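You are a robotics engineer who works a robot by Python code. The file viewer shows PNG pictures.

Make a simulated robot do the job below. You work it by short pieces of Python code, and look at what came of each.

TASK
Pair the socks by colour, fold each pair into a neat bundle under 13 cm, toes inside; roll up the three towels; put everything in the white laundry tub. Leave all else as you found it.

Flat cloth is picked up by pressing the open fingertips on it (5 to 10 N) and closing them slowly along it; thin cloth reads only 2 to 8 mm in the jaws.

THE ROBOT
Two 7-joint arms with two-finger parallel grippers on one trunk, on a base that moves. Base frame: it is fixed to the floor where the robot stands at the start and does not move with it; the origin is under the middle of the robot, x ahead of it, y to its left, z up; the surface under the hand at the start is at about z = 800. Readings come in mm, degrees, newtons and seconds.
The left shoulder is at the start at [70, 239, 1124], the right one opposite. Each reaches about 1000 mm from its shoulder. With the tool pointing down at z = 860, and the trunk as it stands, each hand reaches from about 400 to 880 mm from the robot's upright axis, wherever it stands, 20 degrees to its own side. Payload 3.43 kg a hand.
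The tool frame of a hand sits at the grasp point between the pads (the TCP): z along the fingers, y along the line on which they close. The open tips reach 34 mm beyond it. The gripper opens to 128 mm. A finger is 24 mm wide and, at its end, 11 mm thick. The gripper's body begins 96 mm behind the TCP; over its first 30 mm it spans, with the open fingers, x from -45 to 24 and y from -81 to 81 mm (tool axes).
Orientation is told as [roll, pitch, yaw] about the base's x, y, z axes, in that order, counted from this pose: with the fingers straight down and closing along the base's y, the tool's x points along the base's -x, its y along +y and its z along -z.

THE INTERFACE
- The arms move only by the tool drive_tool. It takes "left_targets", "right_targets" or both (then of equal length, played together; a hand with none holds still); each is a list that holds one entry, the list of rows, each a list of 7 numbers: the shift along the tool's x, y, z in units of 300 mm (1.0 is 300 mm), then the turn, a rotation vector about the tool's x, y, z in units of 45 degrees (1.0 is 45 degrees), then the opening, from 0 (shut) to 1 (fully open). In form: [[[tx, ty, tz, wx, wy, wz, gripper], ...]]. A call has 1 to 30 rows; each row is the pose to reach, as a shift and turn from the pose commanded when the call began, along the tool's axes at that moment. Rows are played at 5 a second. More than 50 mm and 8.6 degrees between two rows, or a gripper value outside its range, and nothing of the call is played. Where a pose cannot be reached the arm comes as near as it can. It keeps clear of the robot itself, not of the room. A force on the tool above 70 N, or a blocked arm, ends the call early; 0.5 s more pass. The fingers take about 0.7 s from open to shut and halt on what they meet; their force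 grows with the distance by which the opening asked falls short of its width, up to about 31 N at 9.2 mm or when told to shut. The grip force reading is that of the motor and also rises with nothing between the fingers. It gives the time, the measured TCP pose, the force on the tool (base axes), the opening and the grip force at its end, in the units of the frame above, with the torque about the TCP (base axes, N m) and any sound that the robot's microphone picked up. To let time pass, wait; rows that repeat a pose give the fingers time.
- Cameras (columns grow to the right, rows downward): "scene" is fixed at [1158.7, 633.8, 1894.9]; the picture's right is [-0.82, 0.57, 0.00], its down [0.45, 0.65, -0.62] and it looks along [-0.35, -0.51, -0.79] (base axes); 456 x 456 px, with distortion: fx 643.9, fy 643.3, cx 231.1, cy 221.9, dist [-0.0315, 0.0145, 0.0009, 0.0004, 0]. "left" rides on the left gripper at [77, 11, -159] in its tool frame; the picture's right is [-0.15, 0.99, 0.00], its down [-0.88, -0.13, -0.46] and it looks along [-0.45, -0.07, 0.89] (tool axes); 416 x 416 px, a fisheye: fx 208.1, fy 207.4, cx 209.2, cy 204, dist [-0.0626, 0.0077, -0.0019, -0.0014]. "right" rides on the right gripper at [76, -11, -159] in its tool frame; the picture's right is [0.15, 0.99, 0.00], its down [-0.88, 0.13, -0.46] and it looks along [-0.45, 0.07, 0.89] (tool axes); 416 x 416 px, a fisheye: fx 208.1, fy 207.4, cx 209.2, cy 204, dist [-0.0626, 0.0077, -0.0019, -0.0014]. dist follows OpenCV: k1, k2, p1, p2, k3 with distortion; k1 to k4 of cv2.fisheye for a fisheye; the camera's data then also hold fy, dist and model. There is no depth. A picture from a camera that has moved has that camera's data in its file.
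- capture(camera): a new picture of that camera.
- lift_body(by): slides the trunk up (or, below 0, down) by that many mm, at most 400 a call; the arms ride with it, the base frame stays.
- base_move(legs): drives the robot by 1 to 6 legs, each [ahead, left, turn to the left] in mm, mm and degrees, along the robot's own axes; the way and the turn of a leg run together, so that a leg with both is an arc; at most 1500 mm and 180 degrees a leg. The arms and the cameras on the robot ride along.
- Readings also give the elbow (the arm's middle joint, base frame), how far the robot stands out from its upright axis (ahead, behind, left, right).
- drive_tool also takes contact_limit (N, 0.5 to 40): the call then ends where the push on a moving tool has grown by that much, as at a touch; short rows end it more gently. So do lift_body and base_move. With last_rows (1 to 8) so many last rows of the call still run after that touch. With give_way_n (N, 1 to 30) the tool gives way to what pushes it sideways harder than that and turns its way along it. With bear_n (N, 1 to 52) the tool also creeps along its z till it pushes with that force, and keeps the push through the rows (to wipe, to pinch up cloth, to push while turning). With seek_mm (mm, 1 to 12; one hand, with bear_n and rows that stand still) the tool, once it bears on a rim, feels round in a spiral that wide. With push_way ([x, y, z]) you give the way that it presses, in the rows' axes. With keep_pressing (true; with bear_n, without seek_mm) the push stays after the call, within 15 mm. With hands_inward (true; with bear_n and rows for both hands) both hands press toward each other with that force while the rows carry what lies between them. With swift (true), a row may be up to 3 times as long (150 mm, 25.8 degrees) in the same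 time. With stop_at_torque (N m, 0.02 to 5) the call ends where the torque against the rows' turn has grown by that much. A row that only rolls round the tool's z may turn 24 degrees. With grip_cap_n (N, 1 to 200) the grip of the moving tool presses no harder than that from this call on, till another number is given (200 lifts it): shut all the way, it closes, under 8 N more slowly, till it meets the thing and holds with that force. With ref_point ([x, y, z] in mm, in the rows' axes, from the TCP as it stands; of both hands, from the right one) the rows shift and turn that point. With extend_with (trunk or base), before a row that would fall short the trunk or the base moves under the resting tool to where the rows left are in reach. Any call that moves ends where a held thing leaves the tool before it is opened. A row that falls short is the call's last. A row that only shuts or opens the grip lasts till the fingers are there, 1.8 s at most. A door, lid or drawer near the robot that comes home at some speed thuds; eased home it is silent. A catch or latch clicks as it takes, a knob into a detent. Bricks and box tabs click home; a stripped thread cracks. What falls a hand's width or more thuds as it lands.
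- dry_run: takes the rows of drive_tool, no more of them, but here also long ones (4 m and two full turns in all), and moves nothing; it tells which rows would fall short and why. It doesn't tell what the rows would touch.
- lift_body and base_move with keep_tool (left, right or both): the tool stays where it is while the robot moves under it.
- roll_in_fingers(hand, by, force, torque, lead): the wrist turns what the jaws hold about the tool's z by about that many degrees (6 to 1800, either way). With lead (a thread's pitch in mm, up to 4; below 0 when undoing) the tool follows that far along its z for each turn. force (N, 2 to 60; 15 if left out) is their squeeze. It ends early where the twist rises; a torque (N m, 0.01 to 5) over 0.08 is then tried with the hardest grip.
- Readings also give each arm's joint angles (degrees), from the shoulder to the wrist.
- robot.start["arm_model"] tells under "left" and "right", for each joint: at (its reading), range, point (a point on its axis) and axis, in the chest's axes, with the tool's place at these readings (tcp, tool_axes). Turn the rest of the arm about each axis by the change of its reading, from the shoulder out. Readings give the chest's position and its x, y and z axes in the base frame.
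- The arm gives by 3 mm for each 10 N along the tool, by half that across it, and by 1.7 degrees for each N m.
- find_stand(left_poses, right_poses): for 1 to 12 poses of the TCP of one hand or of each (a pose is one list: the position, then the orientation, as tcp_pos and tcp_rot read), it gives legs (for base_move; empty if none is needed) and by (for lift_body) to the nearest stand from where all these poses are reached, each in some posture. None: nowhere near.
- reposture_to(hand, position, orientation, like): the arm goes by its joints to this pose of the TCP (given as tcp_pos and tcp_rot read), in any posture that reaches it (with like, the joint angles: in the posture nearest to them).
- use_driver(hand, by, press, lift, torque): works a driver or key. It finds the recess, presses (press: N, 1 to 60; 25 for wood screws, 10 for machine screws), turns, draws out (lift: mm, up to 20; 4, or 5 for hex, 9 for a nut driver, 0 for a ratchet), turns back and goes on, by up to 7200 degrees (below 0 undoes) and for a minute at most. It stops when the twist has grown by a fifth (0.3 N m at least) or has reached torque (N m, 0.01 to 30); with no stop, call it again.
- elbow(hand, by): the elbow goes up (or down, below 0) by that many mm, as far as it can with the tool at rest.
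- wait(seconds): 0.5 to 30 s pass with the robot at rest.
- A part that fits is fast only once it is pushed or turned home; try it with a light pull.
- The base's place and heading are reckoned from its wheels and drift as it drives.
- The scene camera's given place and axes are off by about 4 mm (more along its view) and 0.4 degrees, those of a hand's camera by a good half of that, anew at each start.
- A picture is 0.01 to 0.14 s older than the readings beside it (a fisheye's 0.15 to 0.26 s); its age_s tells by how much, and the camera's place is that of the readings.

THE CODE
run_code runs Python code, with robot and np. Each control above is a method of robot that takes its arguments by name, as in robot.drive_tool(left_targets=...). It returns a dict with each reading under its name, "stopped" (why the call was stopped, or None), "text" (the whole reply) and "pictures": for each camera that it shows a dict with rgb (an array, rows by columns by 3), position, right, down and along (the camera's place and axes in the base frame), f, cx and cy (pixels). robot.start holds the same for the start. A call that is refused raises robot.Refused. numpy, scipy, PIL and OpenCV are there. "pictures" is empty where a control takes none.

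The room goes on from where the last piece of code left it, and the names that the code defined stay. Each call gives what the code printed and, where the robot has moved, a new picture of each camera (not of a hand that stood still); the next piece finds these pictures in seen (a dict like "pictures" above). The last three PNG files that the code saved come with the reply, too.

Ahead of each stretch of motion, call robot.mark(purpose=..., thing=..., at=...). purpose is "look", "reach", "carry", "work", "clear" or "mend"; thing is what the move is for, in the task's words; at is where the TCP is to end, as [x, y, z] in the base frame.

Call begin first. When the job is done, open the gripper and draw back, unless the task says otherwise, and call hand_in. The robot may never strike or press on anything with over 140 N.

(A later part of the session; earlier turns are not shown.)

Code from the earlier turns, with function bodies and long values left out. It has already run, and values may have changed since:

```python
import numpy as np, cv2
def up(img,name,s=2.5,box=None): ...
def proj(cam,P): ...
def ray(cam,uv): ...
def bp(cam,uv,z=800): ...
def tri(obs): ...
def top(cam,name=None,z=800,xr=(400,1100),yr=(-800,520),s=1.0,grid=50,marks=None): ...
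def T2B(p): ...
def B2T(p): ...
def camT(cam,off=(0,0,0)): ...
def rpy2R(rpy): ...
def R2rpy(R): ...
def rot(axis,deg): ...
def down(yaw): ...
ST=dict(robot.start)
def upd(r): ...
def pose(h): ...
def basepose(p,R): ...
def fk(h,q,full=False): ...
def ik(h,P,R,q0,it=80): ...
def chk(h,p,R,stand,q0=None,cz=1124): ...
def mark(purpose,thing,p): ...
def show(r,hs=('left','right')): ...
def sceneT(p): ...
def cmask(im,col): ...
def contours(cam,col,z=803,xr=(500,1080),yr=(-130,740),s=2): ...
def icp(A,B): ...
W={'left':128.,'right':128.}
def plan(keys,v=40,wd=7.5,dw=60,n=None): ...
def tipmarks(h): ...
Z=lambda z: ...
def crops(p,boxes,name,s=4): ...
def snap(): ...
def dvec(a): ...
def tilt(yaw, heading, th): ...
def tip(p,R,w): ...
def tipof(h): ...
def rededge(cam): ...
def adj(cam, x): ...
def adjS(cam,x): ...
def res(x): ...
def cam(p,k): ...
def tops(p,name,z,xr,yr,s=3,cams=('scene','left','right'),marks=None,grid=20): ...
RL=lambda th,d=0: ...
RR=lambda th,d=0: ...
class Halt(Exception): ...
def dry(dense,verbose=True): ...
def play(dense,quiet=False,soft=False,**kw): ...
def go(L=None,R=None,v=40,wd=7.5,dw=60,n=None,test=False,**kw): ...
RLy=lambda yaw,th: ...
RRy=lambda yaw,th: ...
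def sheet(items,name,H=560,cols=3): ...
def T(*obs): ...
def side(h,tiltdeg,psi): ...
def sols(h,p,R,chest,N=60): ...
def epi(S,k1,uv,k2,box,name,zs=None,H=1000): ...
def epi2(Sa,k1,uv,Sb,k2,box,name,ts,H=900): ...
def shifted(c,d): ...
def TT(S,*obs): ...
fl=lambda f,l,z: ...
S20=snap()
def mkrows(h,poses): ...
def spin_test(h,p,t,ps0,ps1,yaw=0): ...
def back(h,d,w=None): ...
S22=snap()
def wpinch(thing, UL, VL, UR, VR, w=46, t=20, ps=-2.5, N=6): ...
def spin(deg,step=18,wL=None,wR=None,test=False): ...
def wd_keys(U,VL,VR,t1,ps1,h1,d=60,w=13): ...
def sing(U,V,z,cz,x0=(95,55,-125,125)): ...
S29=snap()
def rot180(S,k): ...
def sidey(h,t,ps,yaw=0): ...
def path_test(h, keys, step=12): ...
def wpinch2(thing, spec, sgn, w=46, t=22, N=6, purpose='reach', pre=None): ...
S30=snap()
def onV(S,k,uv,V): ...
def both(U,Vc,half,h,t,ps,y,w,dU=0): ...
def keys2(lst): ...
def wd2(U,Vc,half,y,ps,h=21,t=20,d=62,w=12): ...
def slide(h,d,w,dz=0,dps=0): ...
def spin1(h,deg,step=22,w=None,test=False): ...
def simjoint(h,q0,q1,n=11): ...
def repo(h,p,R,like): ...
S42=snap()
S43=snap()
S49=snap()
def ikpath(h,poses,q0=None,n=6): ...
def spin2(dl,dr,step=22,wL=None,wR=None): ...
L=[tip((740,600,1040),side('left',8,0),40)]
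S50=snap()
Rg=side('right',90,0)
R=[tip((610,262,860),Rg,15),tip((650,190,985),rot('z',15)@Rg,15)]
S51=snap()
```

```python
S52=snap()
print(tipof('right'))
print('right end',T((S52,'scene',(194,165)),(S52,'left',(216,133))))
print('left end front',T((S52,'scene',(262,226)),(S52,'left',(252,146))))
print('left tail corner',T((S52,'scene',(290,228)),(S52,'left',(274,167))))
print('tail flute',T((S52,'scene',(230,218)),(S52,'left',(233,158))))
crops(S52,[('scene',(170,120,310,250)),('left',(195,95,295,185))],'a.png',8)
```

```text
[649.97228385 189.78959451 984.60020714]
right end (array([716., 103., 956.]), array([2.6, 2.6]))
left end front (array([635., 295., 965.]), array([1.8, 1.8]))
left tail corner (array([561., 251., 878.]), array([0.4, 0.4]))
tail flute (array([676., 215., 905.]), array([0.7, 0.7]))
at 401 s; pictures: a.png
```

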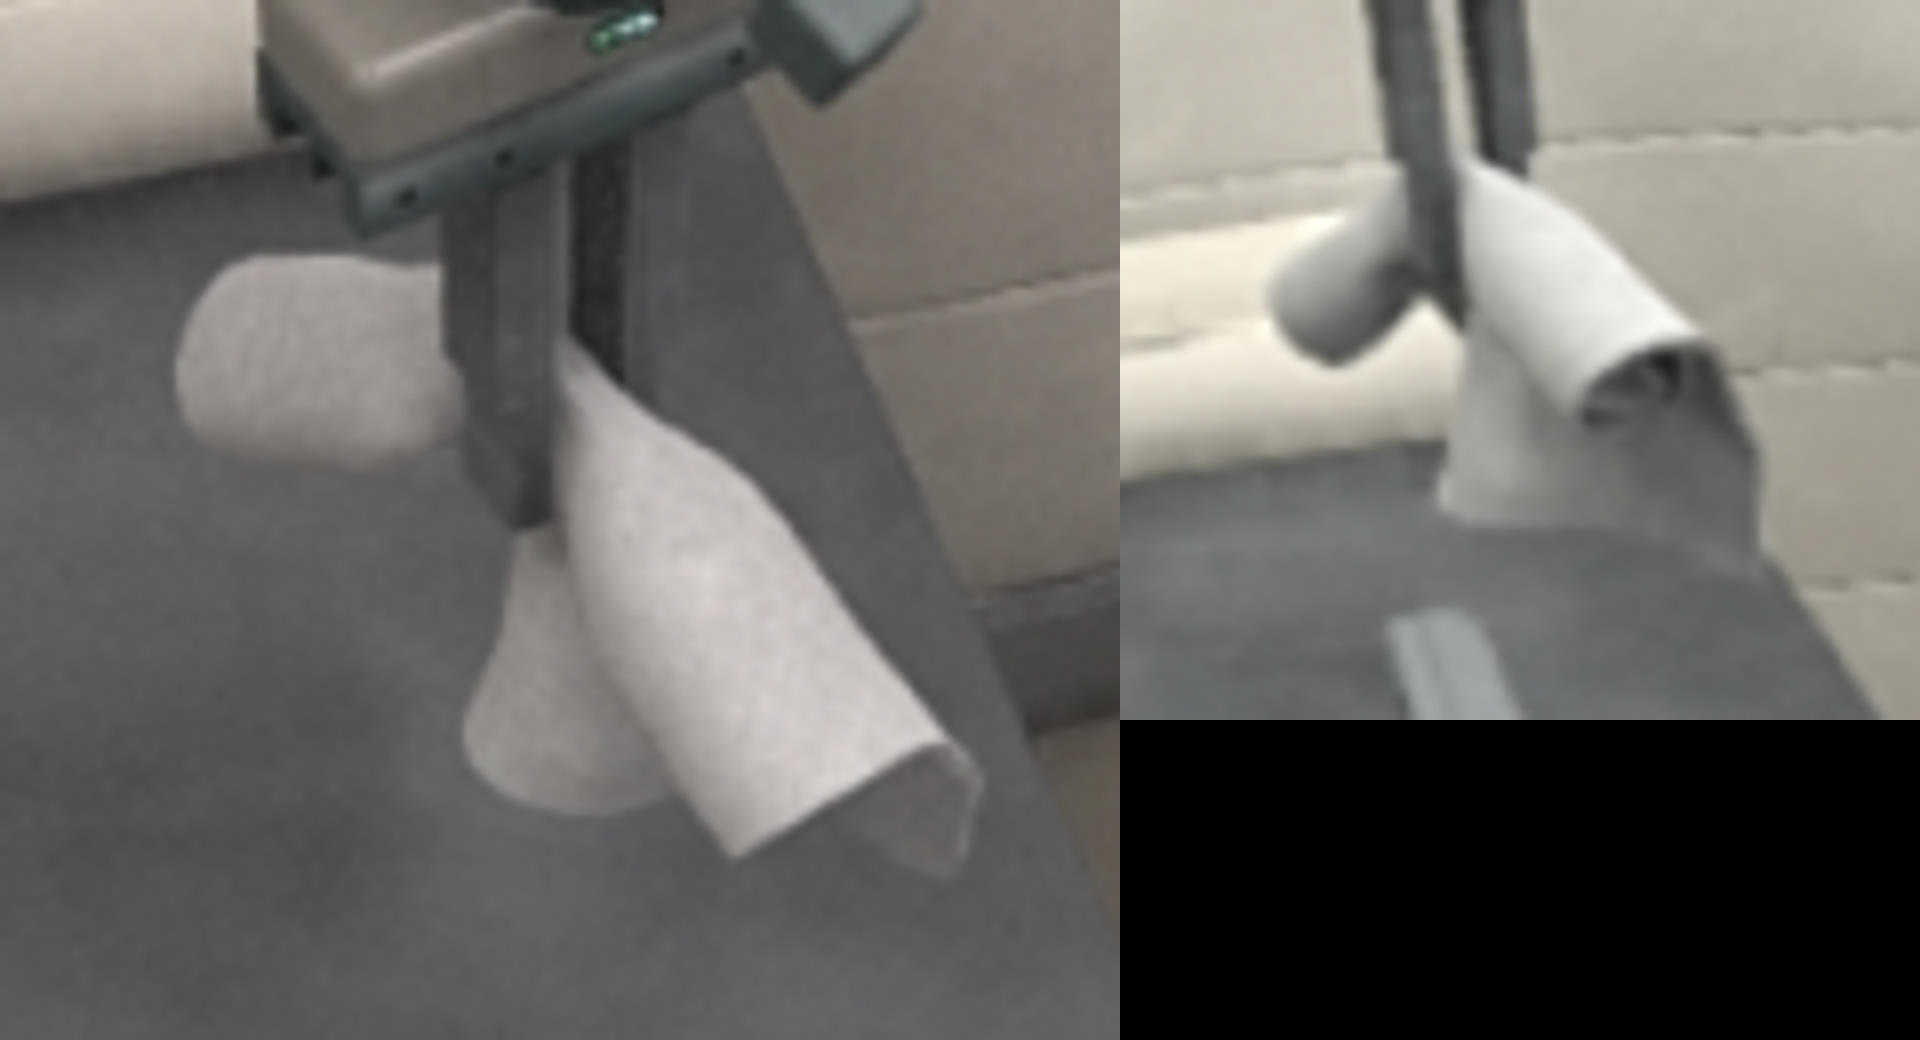

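```python
Rp=lambda lean,yaw=90: rot('x',-lean)@rot('z',yaw)@Rg
R=[tip((700,-60,1025),Rp(12,62),15),tip((715,-225,1000),Rp(22,88),15),tip((715,-245,915),Rp(25),15),tip((715,-305,862),Rp(25),15),tip((715,-352,824),Rp(25),15)]
mark('carry','grey towel',R[-1][0])
r=go(R=R,v=[38,34,22,20,16],wd=8)
S53=snap()
sheet([(S53,'scene',(40,10,260,190)),(S53,'left',(130,100,270,200)),(S53,'right',(0,0,416,416))],'a.png',H=660)
```

```text
t 406.3 stopped None
  right [ 716.1 -339.   855.5] [-25.1   0.   -0.1] w 17.2 g 7.0 F [0.1 1.2 1.1] q [ 105.   77. -117.   90. -111.   84. -163.]
at 406 s; pictures: scene, right, a.png
```

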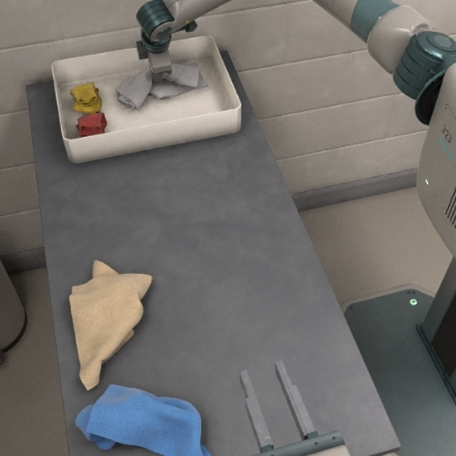

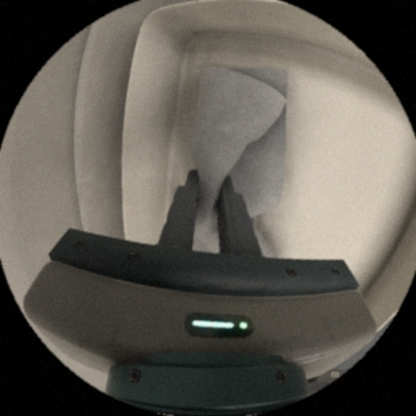

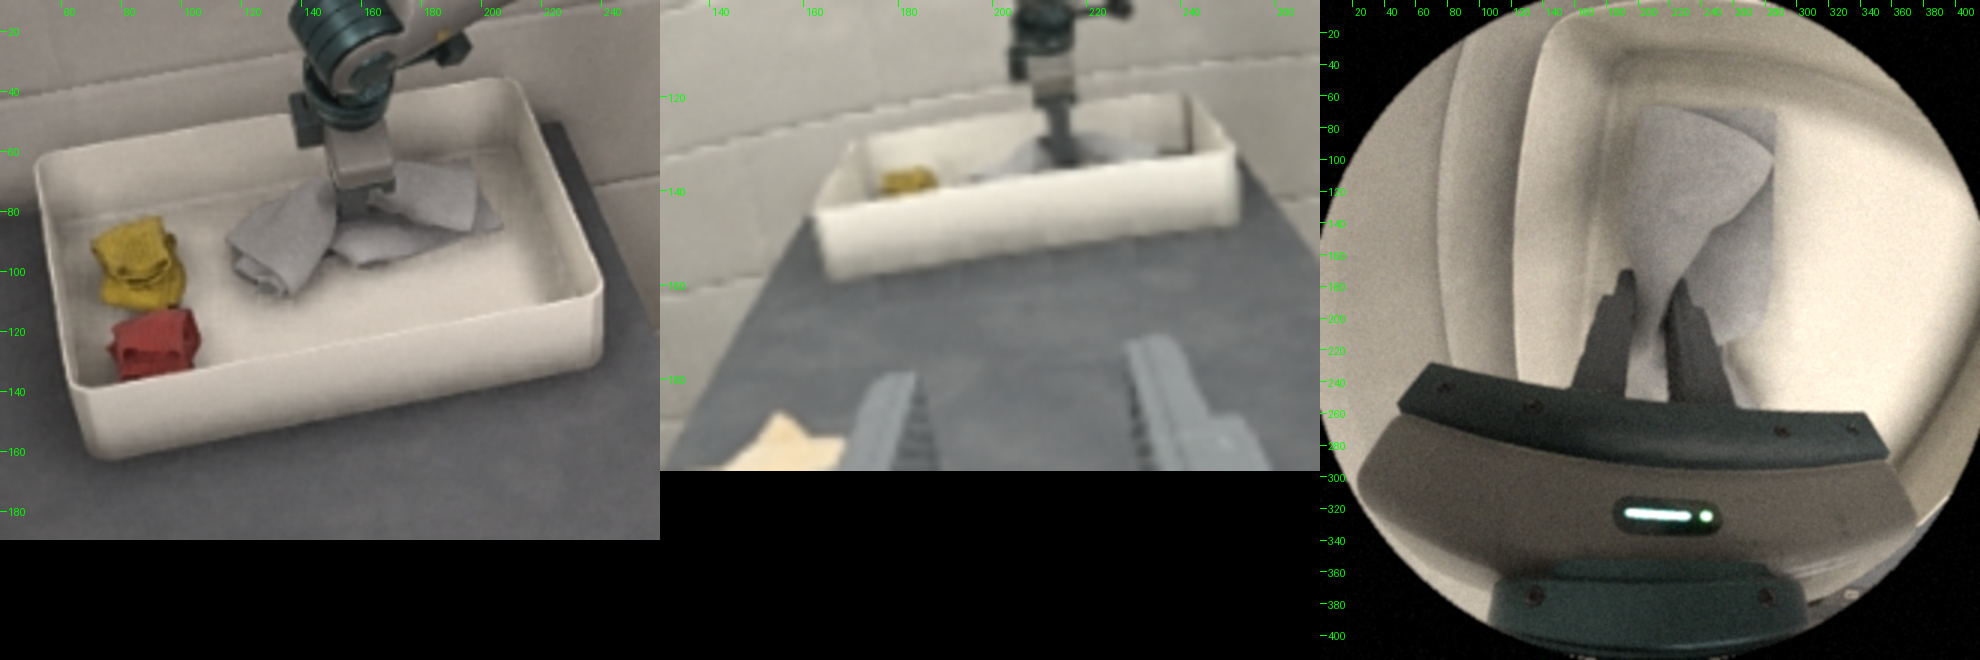

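```python
tops(S53,'a.png',818,(550,900),(-420,-200),s=3.5,grid=20,cams=('scene','right'),marks=tipmarks('right'))
crops(S53,[('scene',(100,45,220,125))],'b.png',12)
```

```text
at 406 s; pictures: a.png, b.png
```

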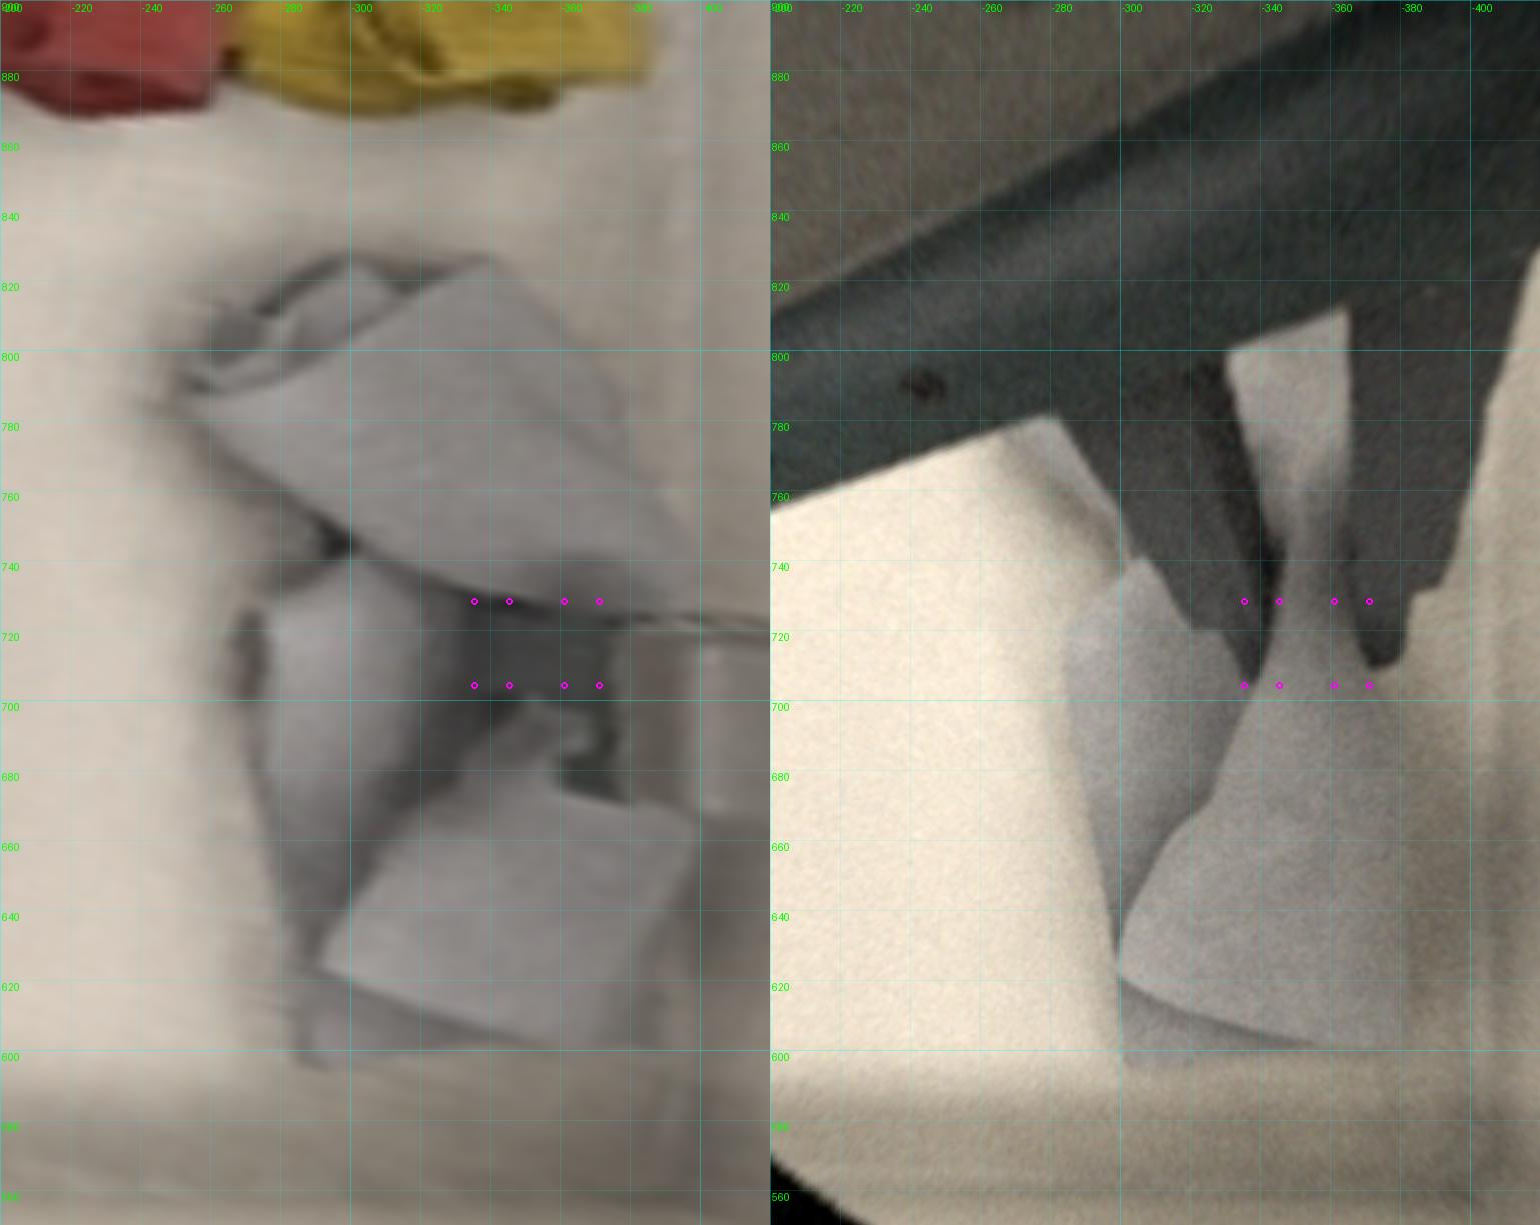

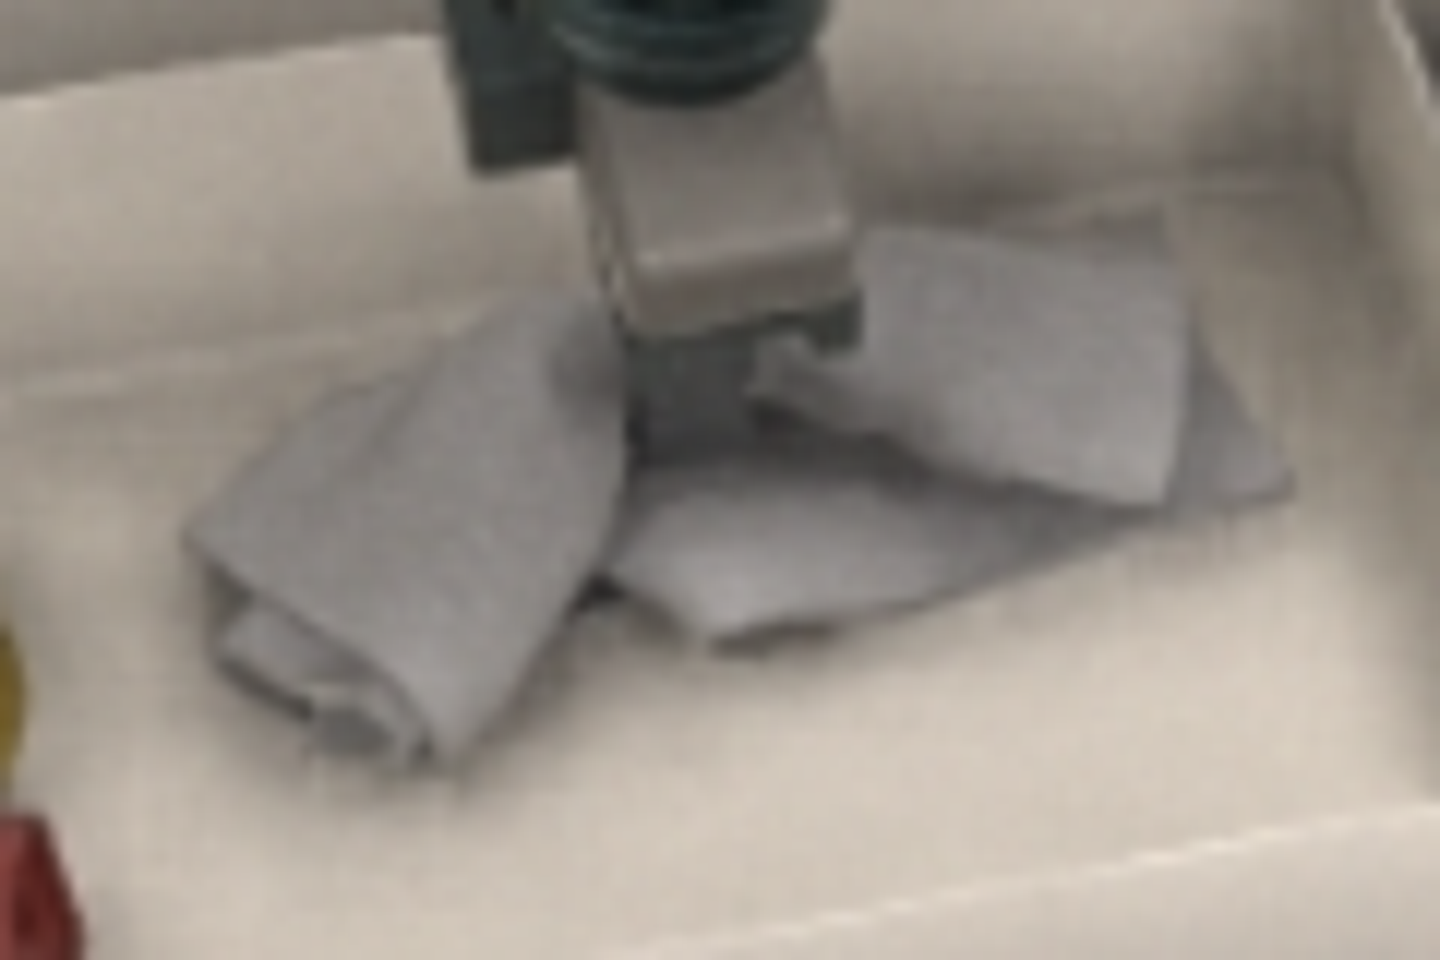

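```python
R=[tip((715,-350,826),Rp(25),48),tip((715,-322,890),Rp(25),48),tip((760,-270,960),Rp(22),30)]
mark('clear','grey towel',R[-1][0])
r=go(R=R,n=[3,3,3],v=30)
S54=snap()
tops(S54,'a.png',822,(550,900),(-420,-200),s=3.5,grid=20,cams=('scene','right'))
crops(S54,[('scene',(100,45,220,125))],'b.png',12)
```

```text
t 409.0 stopped None
  right [ 759.5 -255.8  992. ] [-21.9  -0.1   0.2] w 30.0 g 0.0 F [-0.4  0.8  0.9] q [ 116.   68. -111.   91. -102.  100. -162.]
at 409 s; pictures: scene, right, a.png, b.png
```

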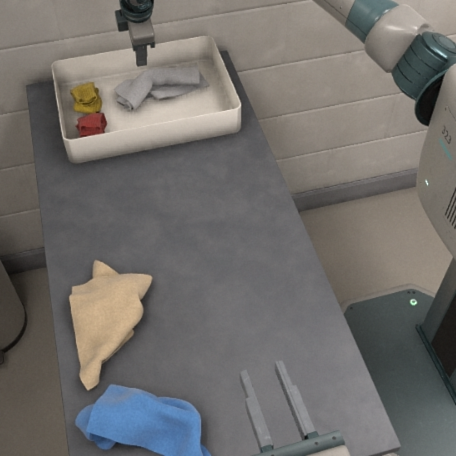

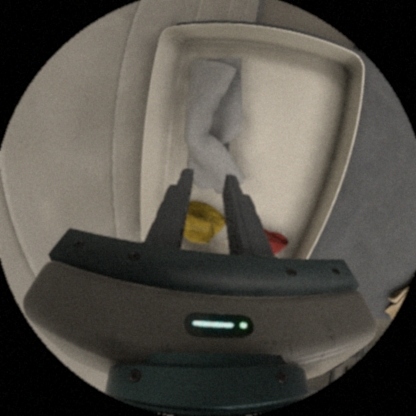

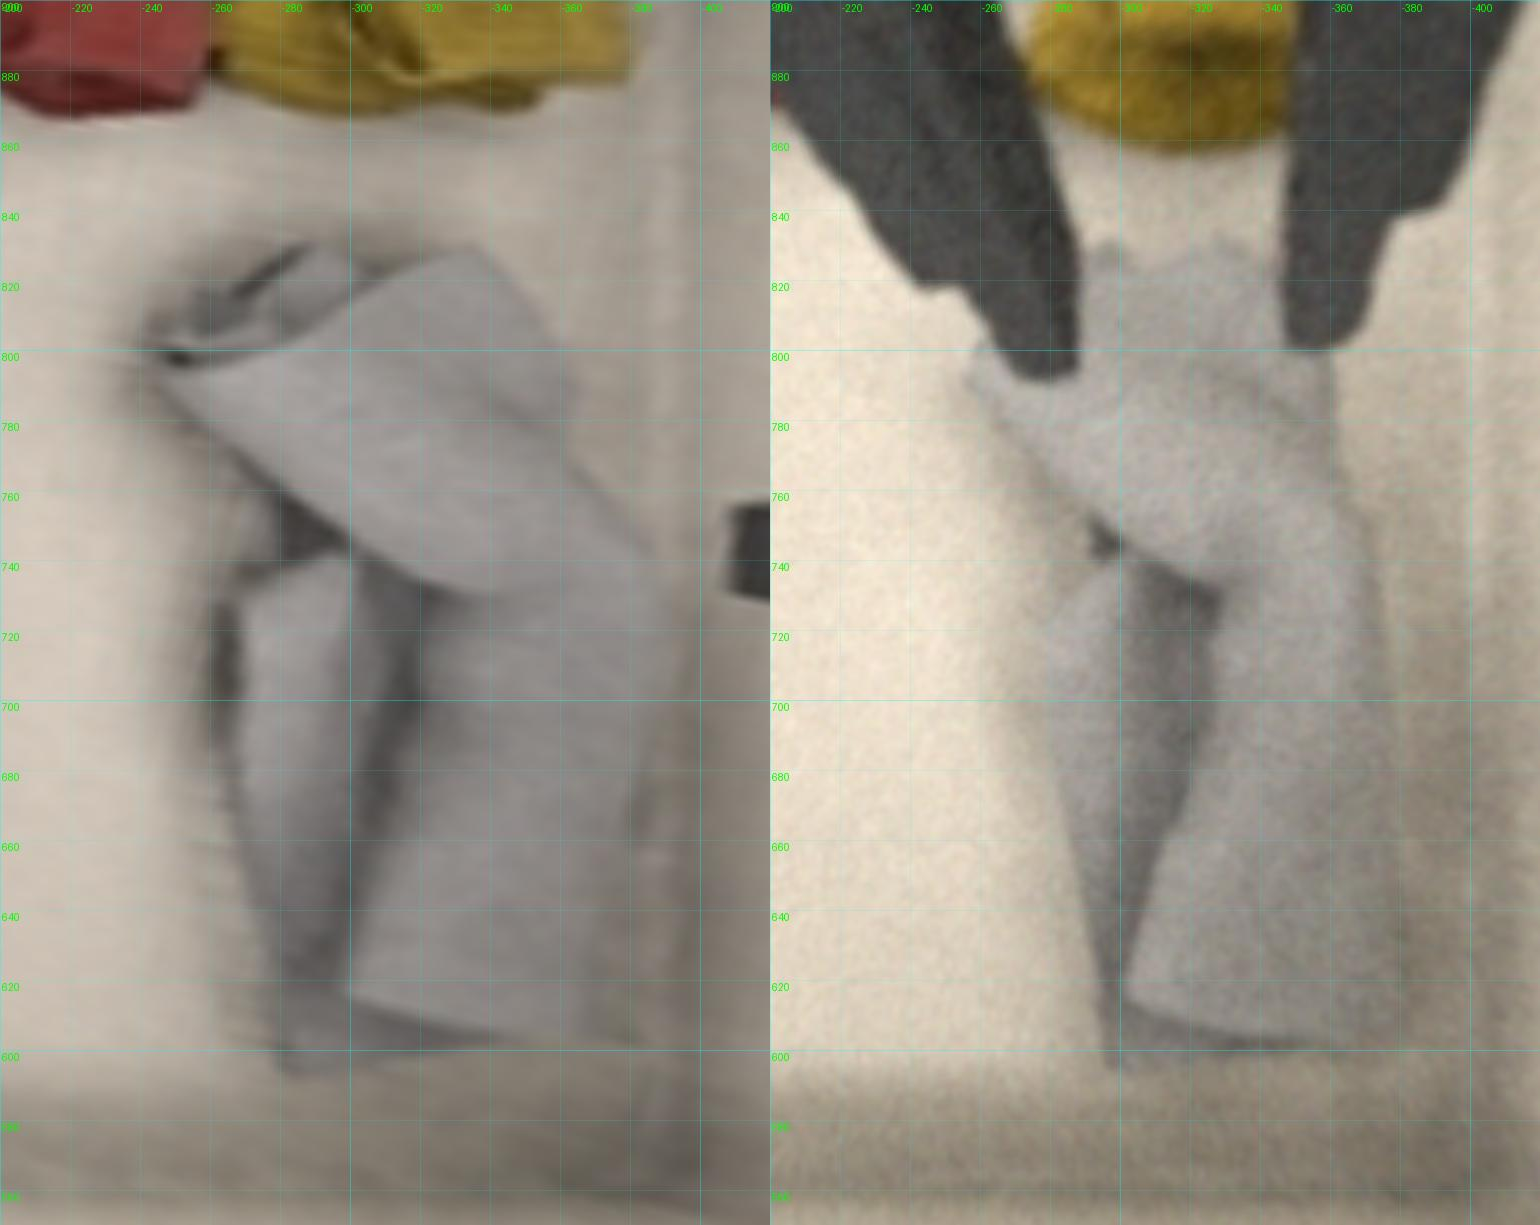

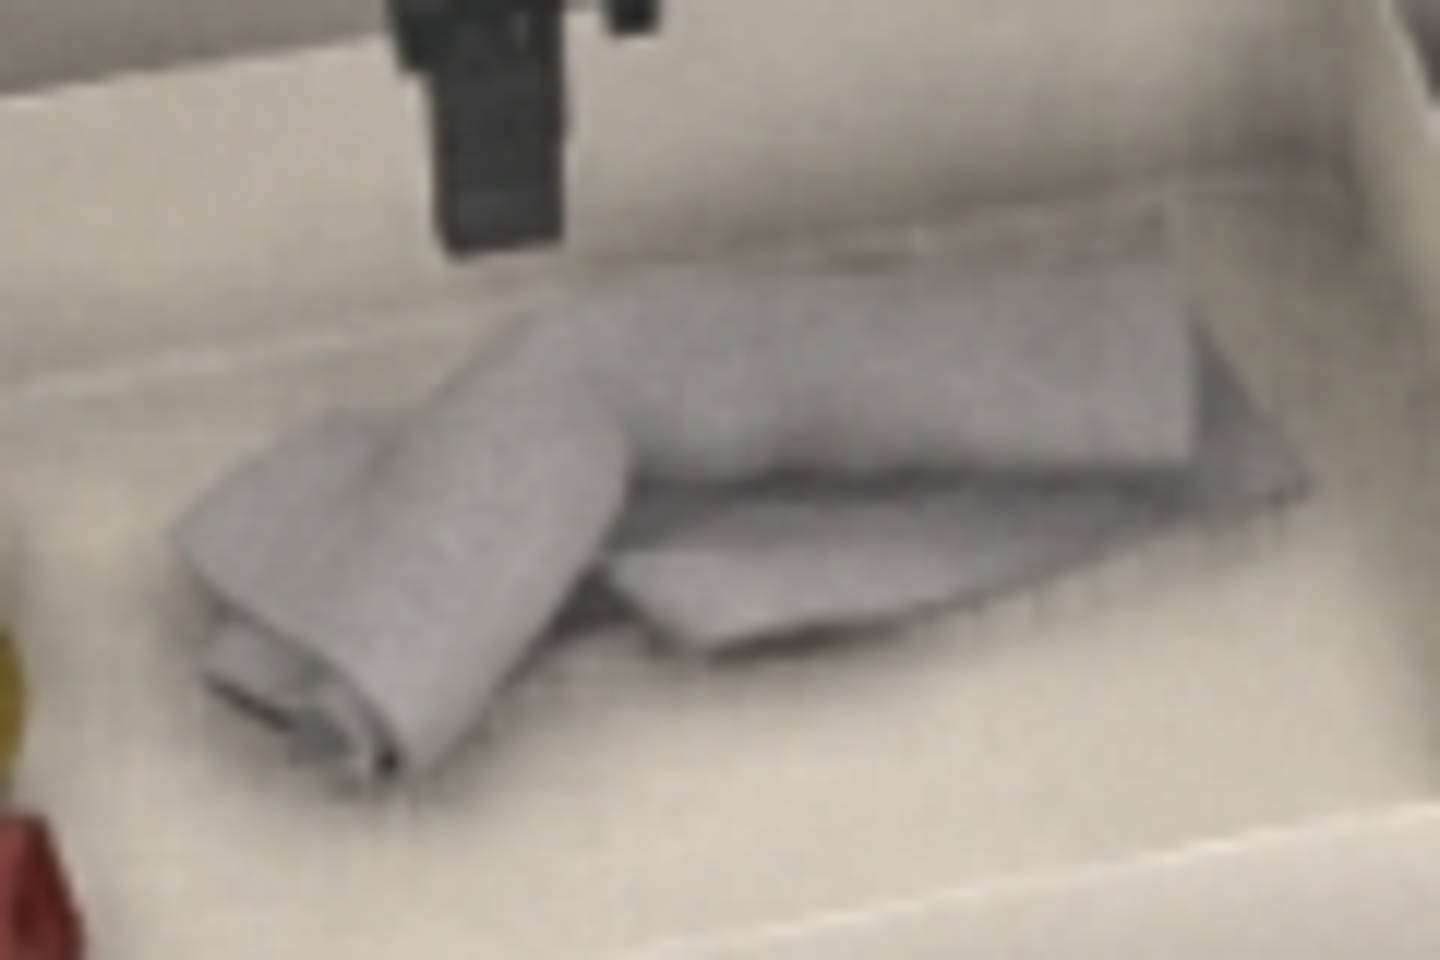

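```python
R=[tip((716,-330,890),Rp(17),66),tip((714,-349,824),Rp(16),66)]
R2=[tip((714,-349,816),Rp(16),30),(None,None,15),(None,None,15)]
if go(R=R+R2,test=True):
    mark('mend','grey towel',R[-1][0])
    go(R=R,v=[32,16],quiet=True)
    r=go(R=R2,n=[3,1,1])
    S55=snap()
    sheet([(S55,'scene',(100,30,220,130)),(S55,'right',(100,30,330,260))],'a.png',H=800,cols=2)
```

```text
6 rows; every row is in reach
t 413.0 stopped None
  right [ 715.  -339.1  851.5] [-16.4  -0.1   0.2] w 17.8 g 11.3 F [0.  1.1 7.3] q [ 104.   77. -116.   85. -102.   81. -170.]
at 413 s; pictures: scene, right, a.png
```

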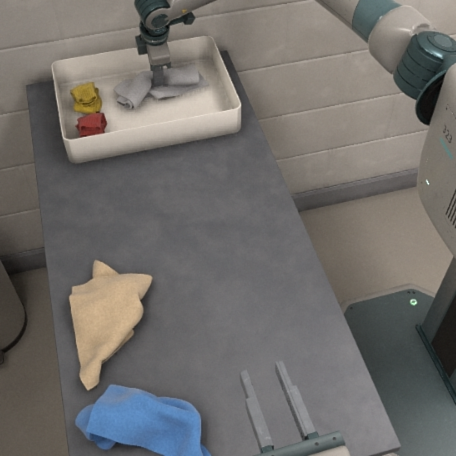

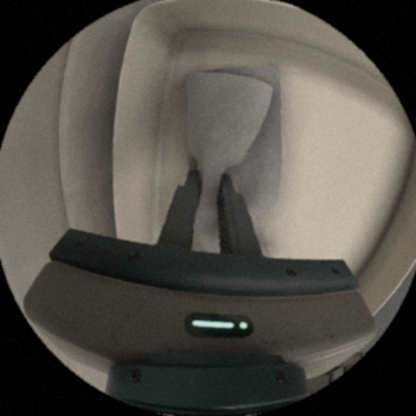

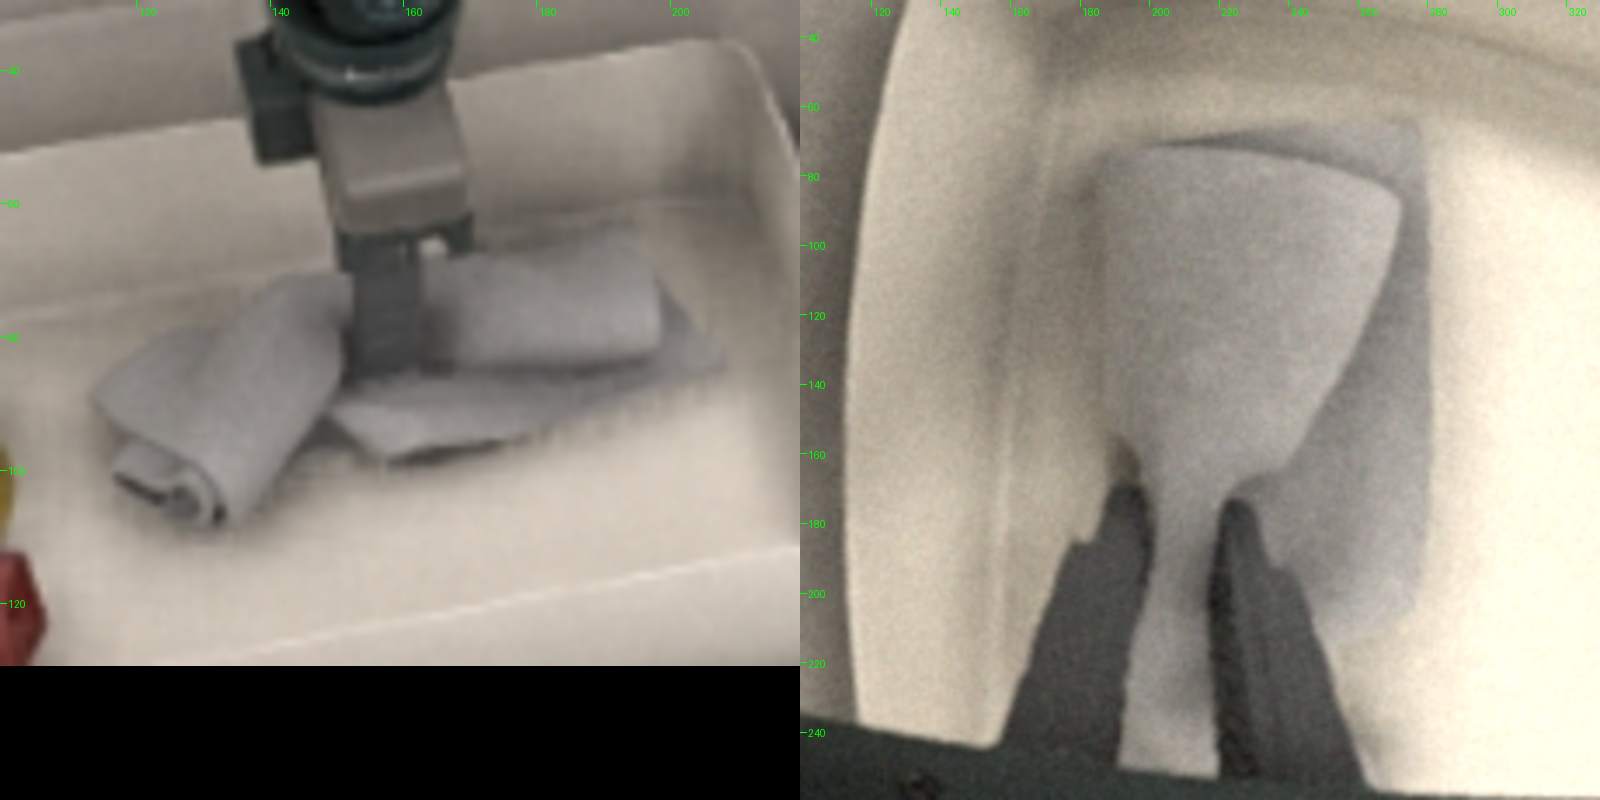

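```python
R=[tip((714,-335,880),Rp(16),15),tip((714,-240,1015),Rp(16,86),15),tip((705,40,1020),Rp(5,45),15),tip((700,385,965),Rg,15)]
L=[(None,None,None),tip((735,600,1030),side('left',8,0),50),tip((715,590,985),side('left',6,0),70),tip((700,585,945),side('left',4,0),84)]
mark('mend','grey towel',R[-1][0])
r=go(L=L,R=R,v=[20,32,42,40],wd=8)
S56=snap()
sheet([(S56,'scene',(130,190,380,440)),(S56,'left',(100,70,320,290)),(S56,'right',(60,0,360,300))],'a.png',H=660)
```

```text
t 419.2 stopped None
  left [700.1 620.1 946.3] [-2.4 85.9 87.4] w 82.4 g 0.1 F [-1.   4.6 -0.4] q [ 45.  69. -57. 104. -18.  59. -95.]
  right [702.9 384.1 999. ] [  0.    0.3 -90.2] w 16.4 g 6.2 F [-0.2  1.2 -0.1] q [ 116.   15. -104.  106.  -68.   77.   -4.]
at 420 s; pictures: scene, right, left, a.png
```

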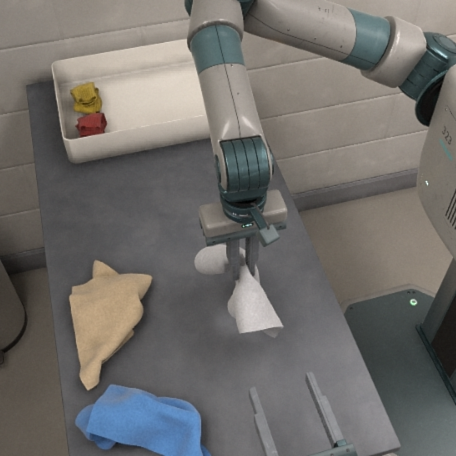

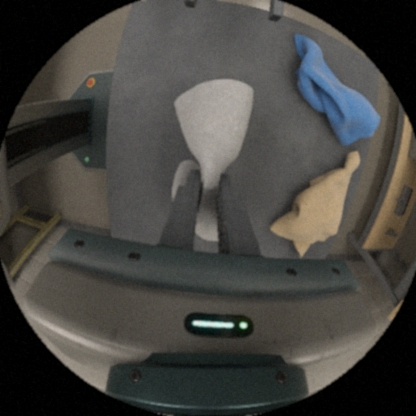

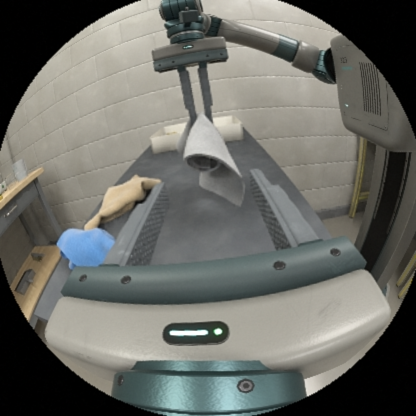

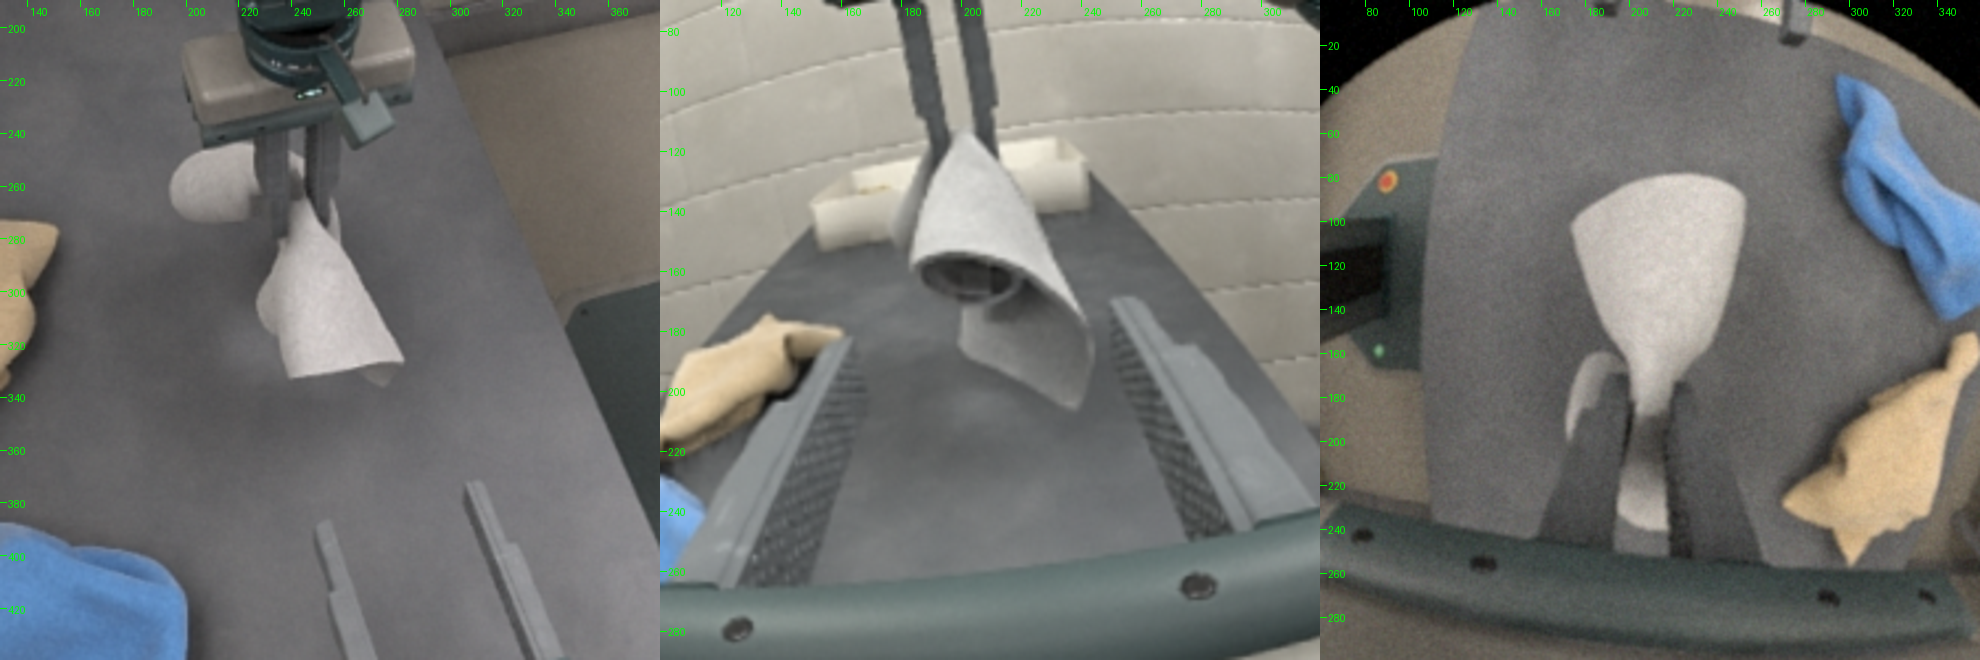

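```python
print('nose',T((S56,'scene',(239,332)),(S56,'left',(184,159)),(S56,'right',(253,90))))
print('rear',T((S56,'scene',(282,326)),(S56,'left',(243,185)),(S56,'right',(174,102))))
print('corner',T((S56,'scene',(276,336)),(S56,'left',(238,205))))
for V in(480,490,500):
    print(V,'top',onV(S56,'left',(203,154),V),'bottom',onV(S56,'left',(203,170),V),'rearcore',onV(S56,'left',(219,165),V),'nose',onV(S56,'left',(184,159),V))
tops(S56,'a.png',940,(600,820),(220,560),s=2.5,grid=20,cams=('scene','right'),marks=tipmarks('right'))
```

```text
nose (array([733., 483., 945.]), array([1.5, 2.1, 1.2]))
rear (array([647., 459., 877.]), array([2.1, 1.1, 1.4]))
corner (array([656., 452., 834.]), array([2., 2.]))
480 top [703. 480. 946.] bottom [707. 480. 921.] rearcore [682. 480. 925.] nose [731. 480. 943.]
490 top [702. 490. 949.] bottom [706. 490. 925.] rearcore [682. 490. 929.] nose [730. 490. 946.]
500 top [702. 500. 952.] bottom [705. 500. 929.] rearcore [683. 500. 933.] nose [728. 500. 950.]
at 420 s; pictures: a.png
```

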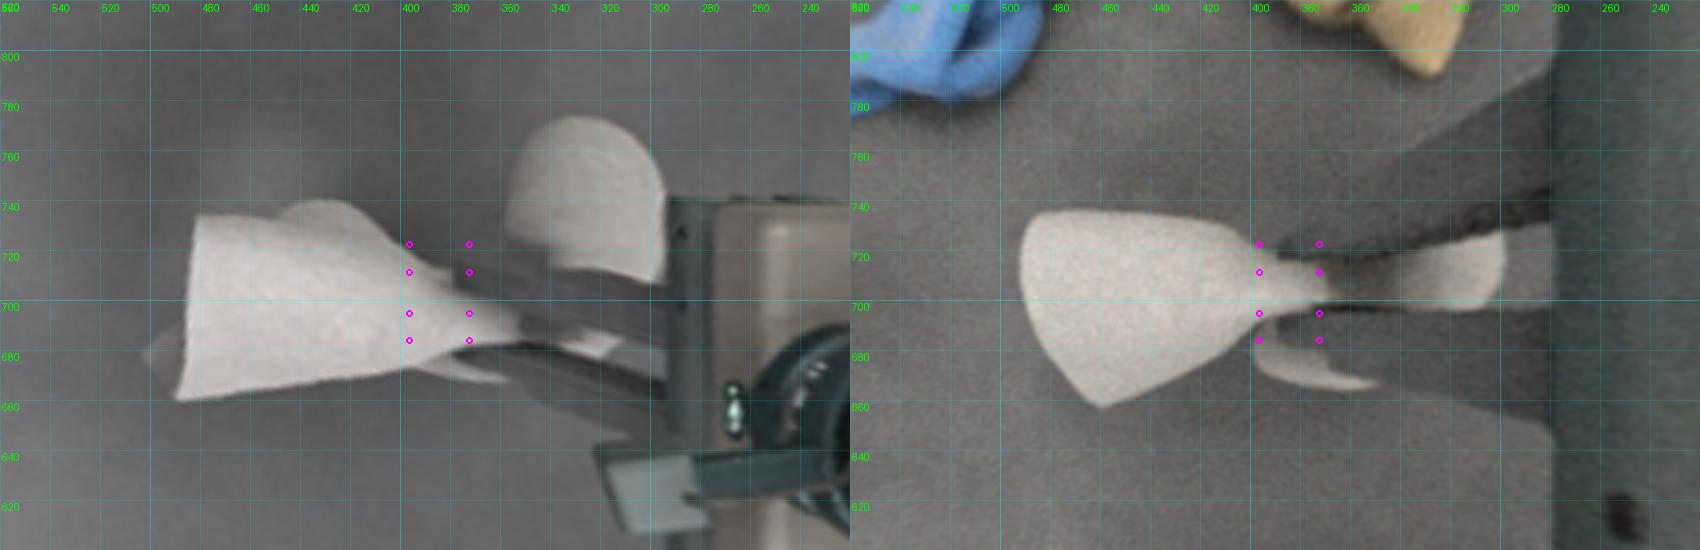

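```python
Rl=side('left',-10,0)
L=[tip((700,510,940),Rl,92),tip((701,453,950),Rl,92)]
mark('mend','grey towel',L[-1][0])
go(L=L,v=[30,18],quiet=True)
r=go(L=[tip((705,453,950),Rl,24),(None,None,0),(None,None,0)],n=[5,1,1])
L=[tip((705,466,965),side('left',5,0),0)]
r=go(L=L,v=10)
S57=snap()
sheet([(S57,'scene',(150,200,350,400)),(S57,'left',(100,70,320,290)),(S57,'right',(60,0,360,300))],'a.png',H=660)
```

```text
t 429.8 stopped None
  left [704.4 485.8 943.5] [-179.9   80.   -89.6] w 10.8 g 29.4 F [-1.3  3.7 -1.2] q [  40.   54.  -57.  109.  -13.   44. -102.]
t 431.4 stopped None
  left [705.4 498.1 968.6] [-1.2 85.2 88.7] w 10.8 g 28.5 F [-1.2 -1.7  0. ] q [ 56.  60. -66. 114. -25.  41. -84.]
at 432 s; pictures: scene, left, a.png
```

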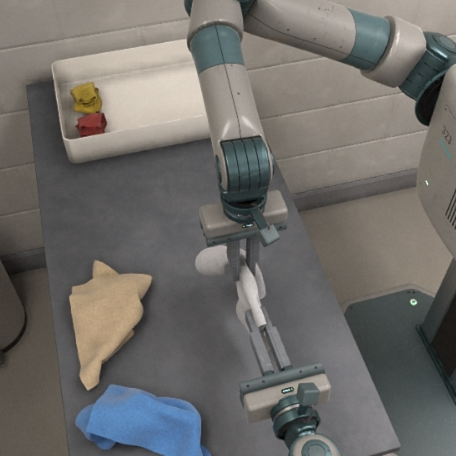

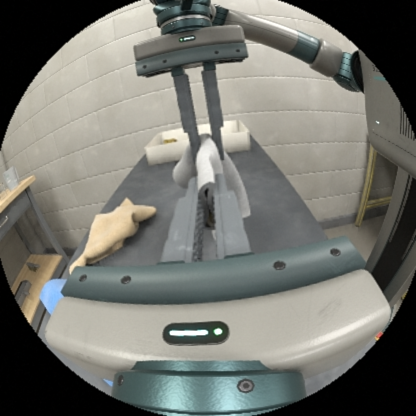

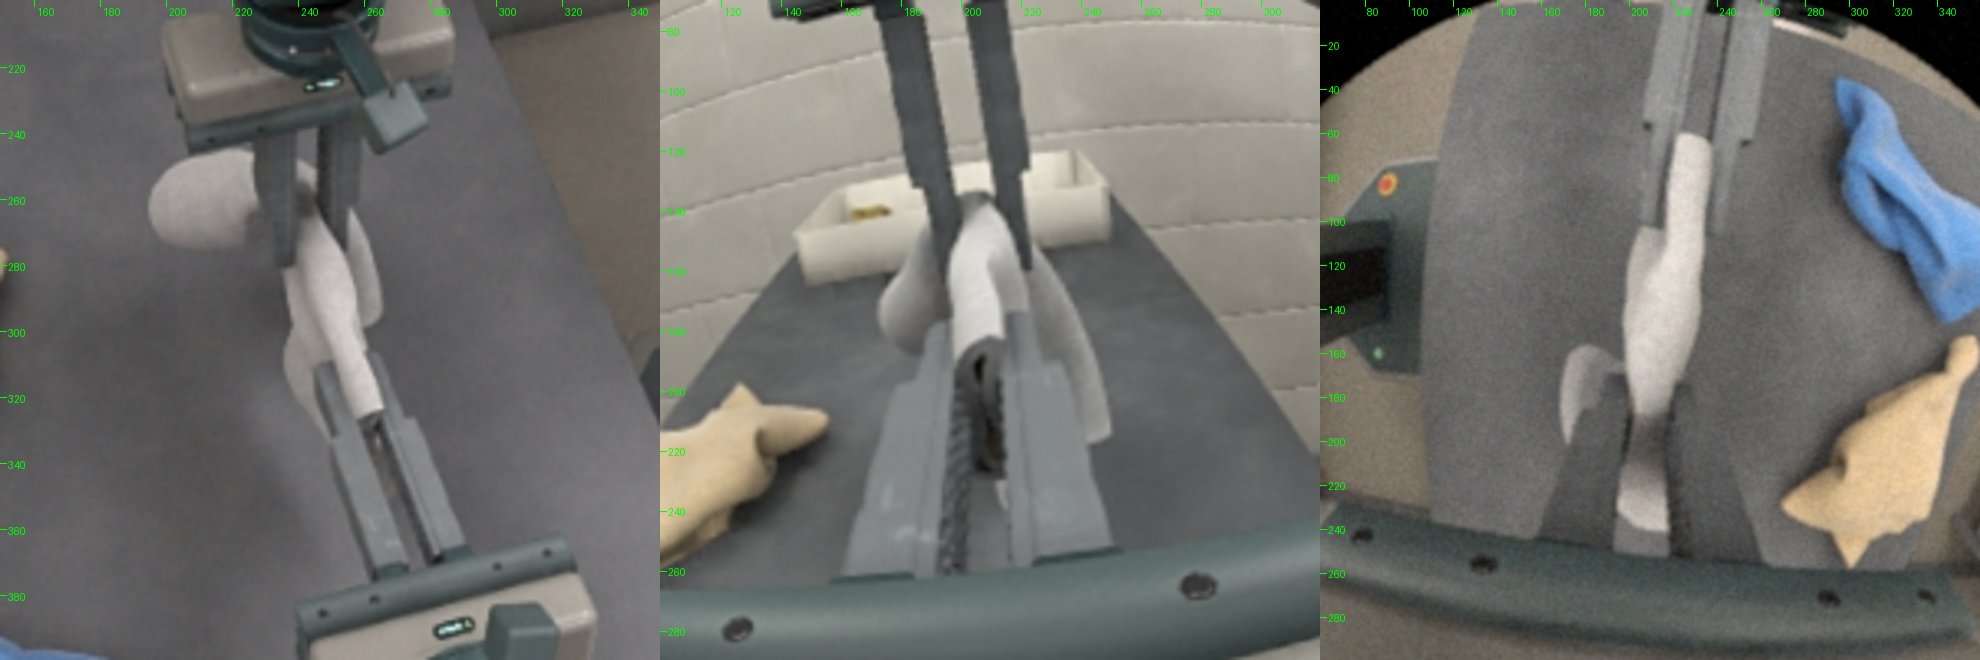

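```python
L=[tip((722,425,950),side('left',8,0),0),tip((690,462,890),side('left',15,0),0),tip((642,498,834),side('left',20,0),0)]
R=[tip((720,347,940),Rg,15),tip((688,384,872),Rg,15),tip((640,420,813),Rg,15)]
mark('mend','grey towel',R[-1][0])
r=go(L=L,R=R,v=[25,20,18])
R=[(None,None,60),tip((640,405,890),Rg,70),tip((650,300,900),side('right',35,0),84)]
r=go(R=R,n=[3,3,5],v=30,wd=8.2)
S58=snap()
sheet([(S58,'scene',(170,200,400,430)),(S58,'left',(100,70,320,290)),(S58,'right',(80,40,340,300))],'a.png',H=660)
tops(S58,'b.png',815,(540,820),(220,600),s=1.7,grid=20,marks=tipmarks('left')+tipmarks('right'))
```

```text
t 434.3 stopped None
  left [642.  530.3 845.9] [-0.3 69.9 90. ] w 10.6 g 28.5 F [-0.5 -2.7  1.2] q [ 55.  67. -80. 119. -40.  36. -84.]
  right [640.5 419.6 849.3] [  0.2   0.2 -90.2] w 16.4 g 6.6 F [1.3 6.5 4.6] q [ 105.    7. -112.  114.  -84.   65.   14.]
t 438.8 stopped None
  right [650.4 270.3 918.4] [ -0.6  54.3 -90.4] w 82.4 g 0.1 F [-1.3  1.1 -1.7] q [ 85.  60. -96. 128. -68.  35. -38.]
at 439 s; pictures: scene, right, left, a.png, b.png
```

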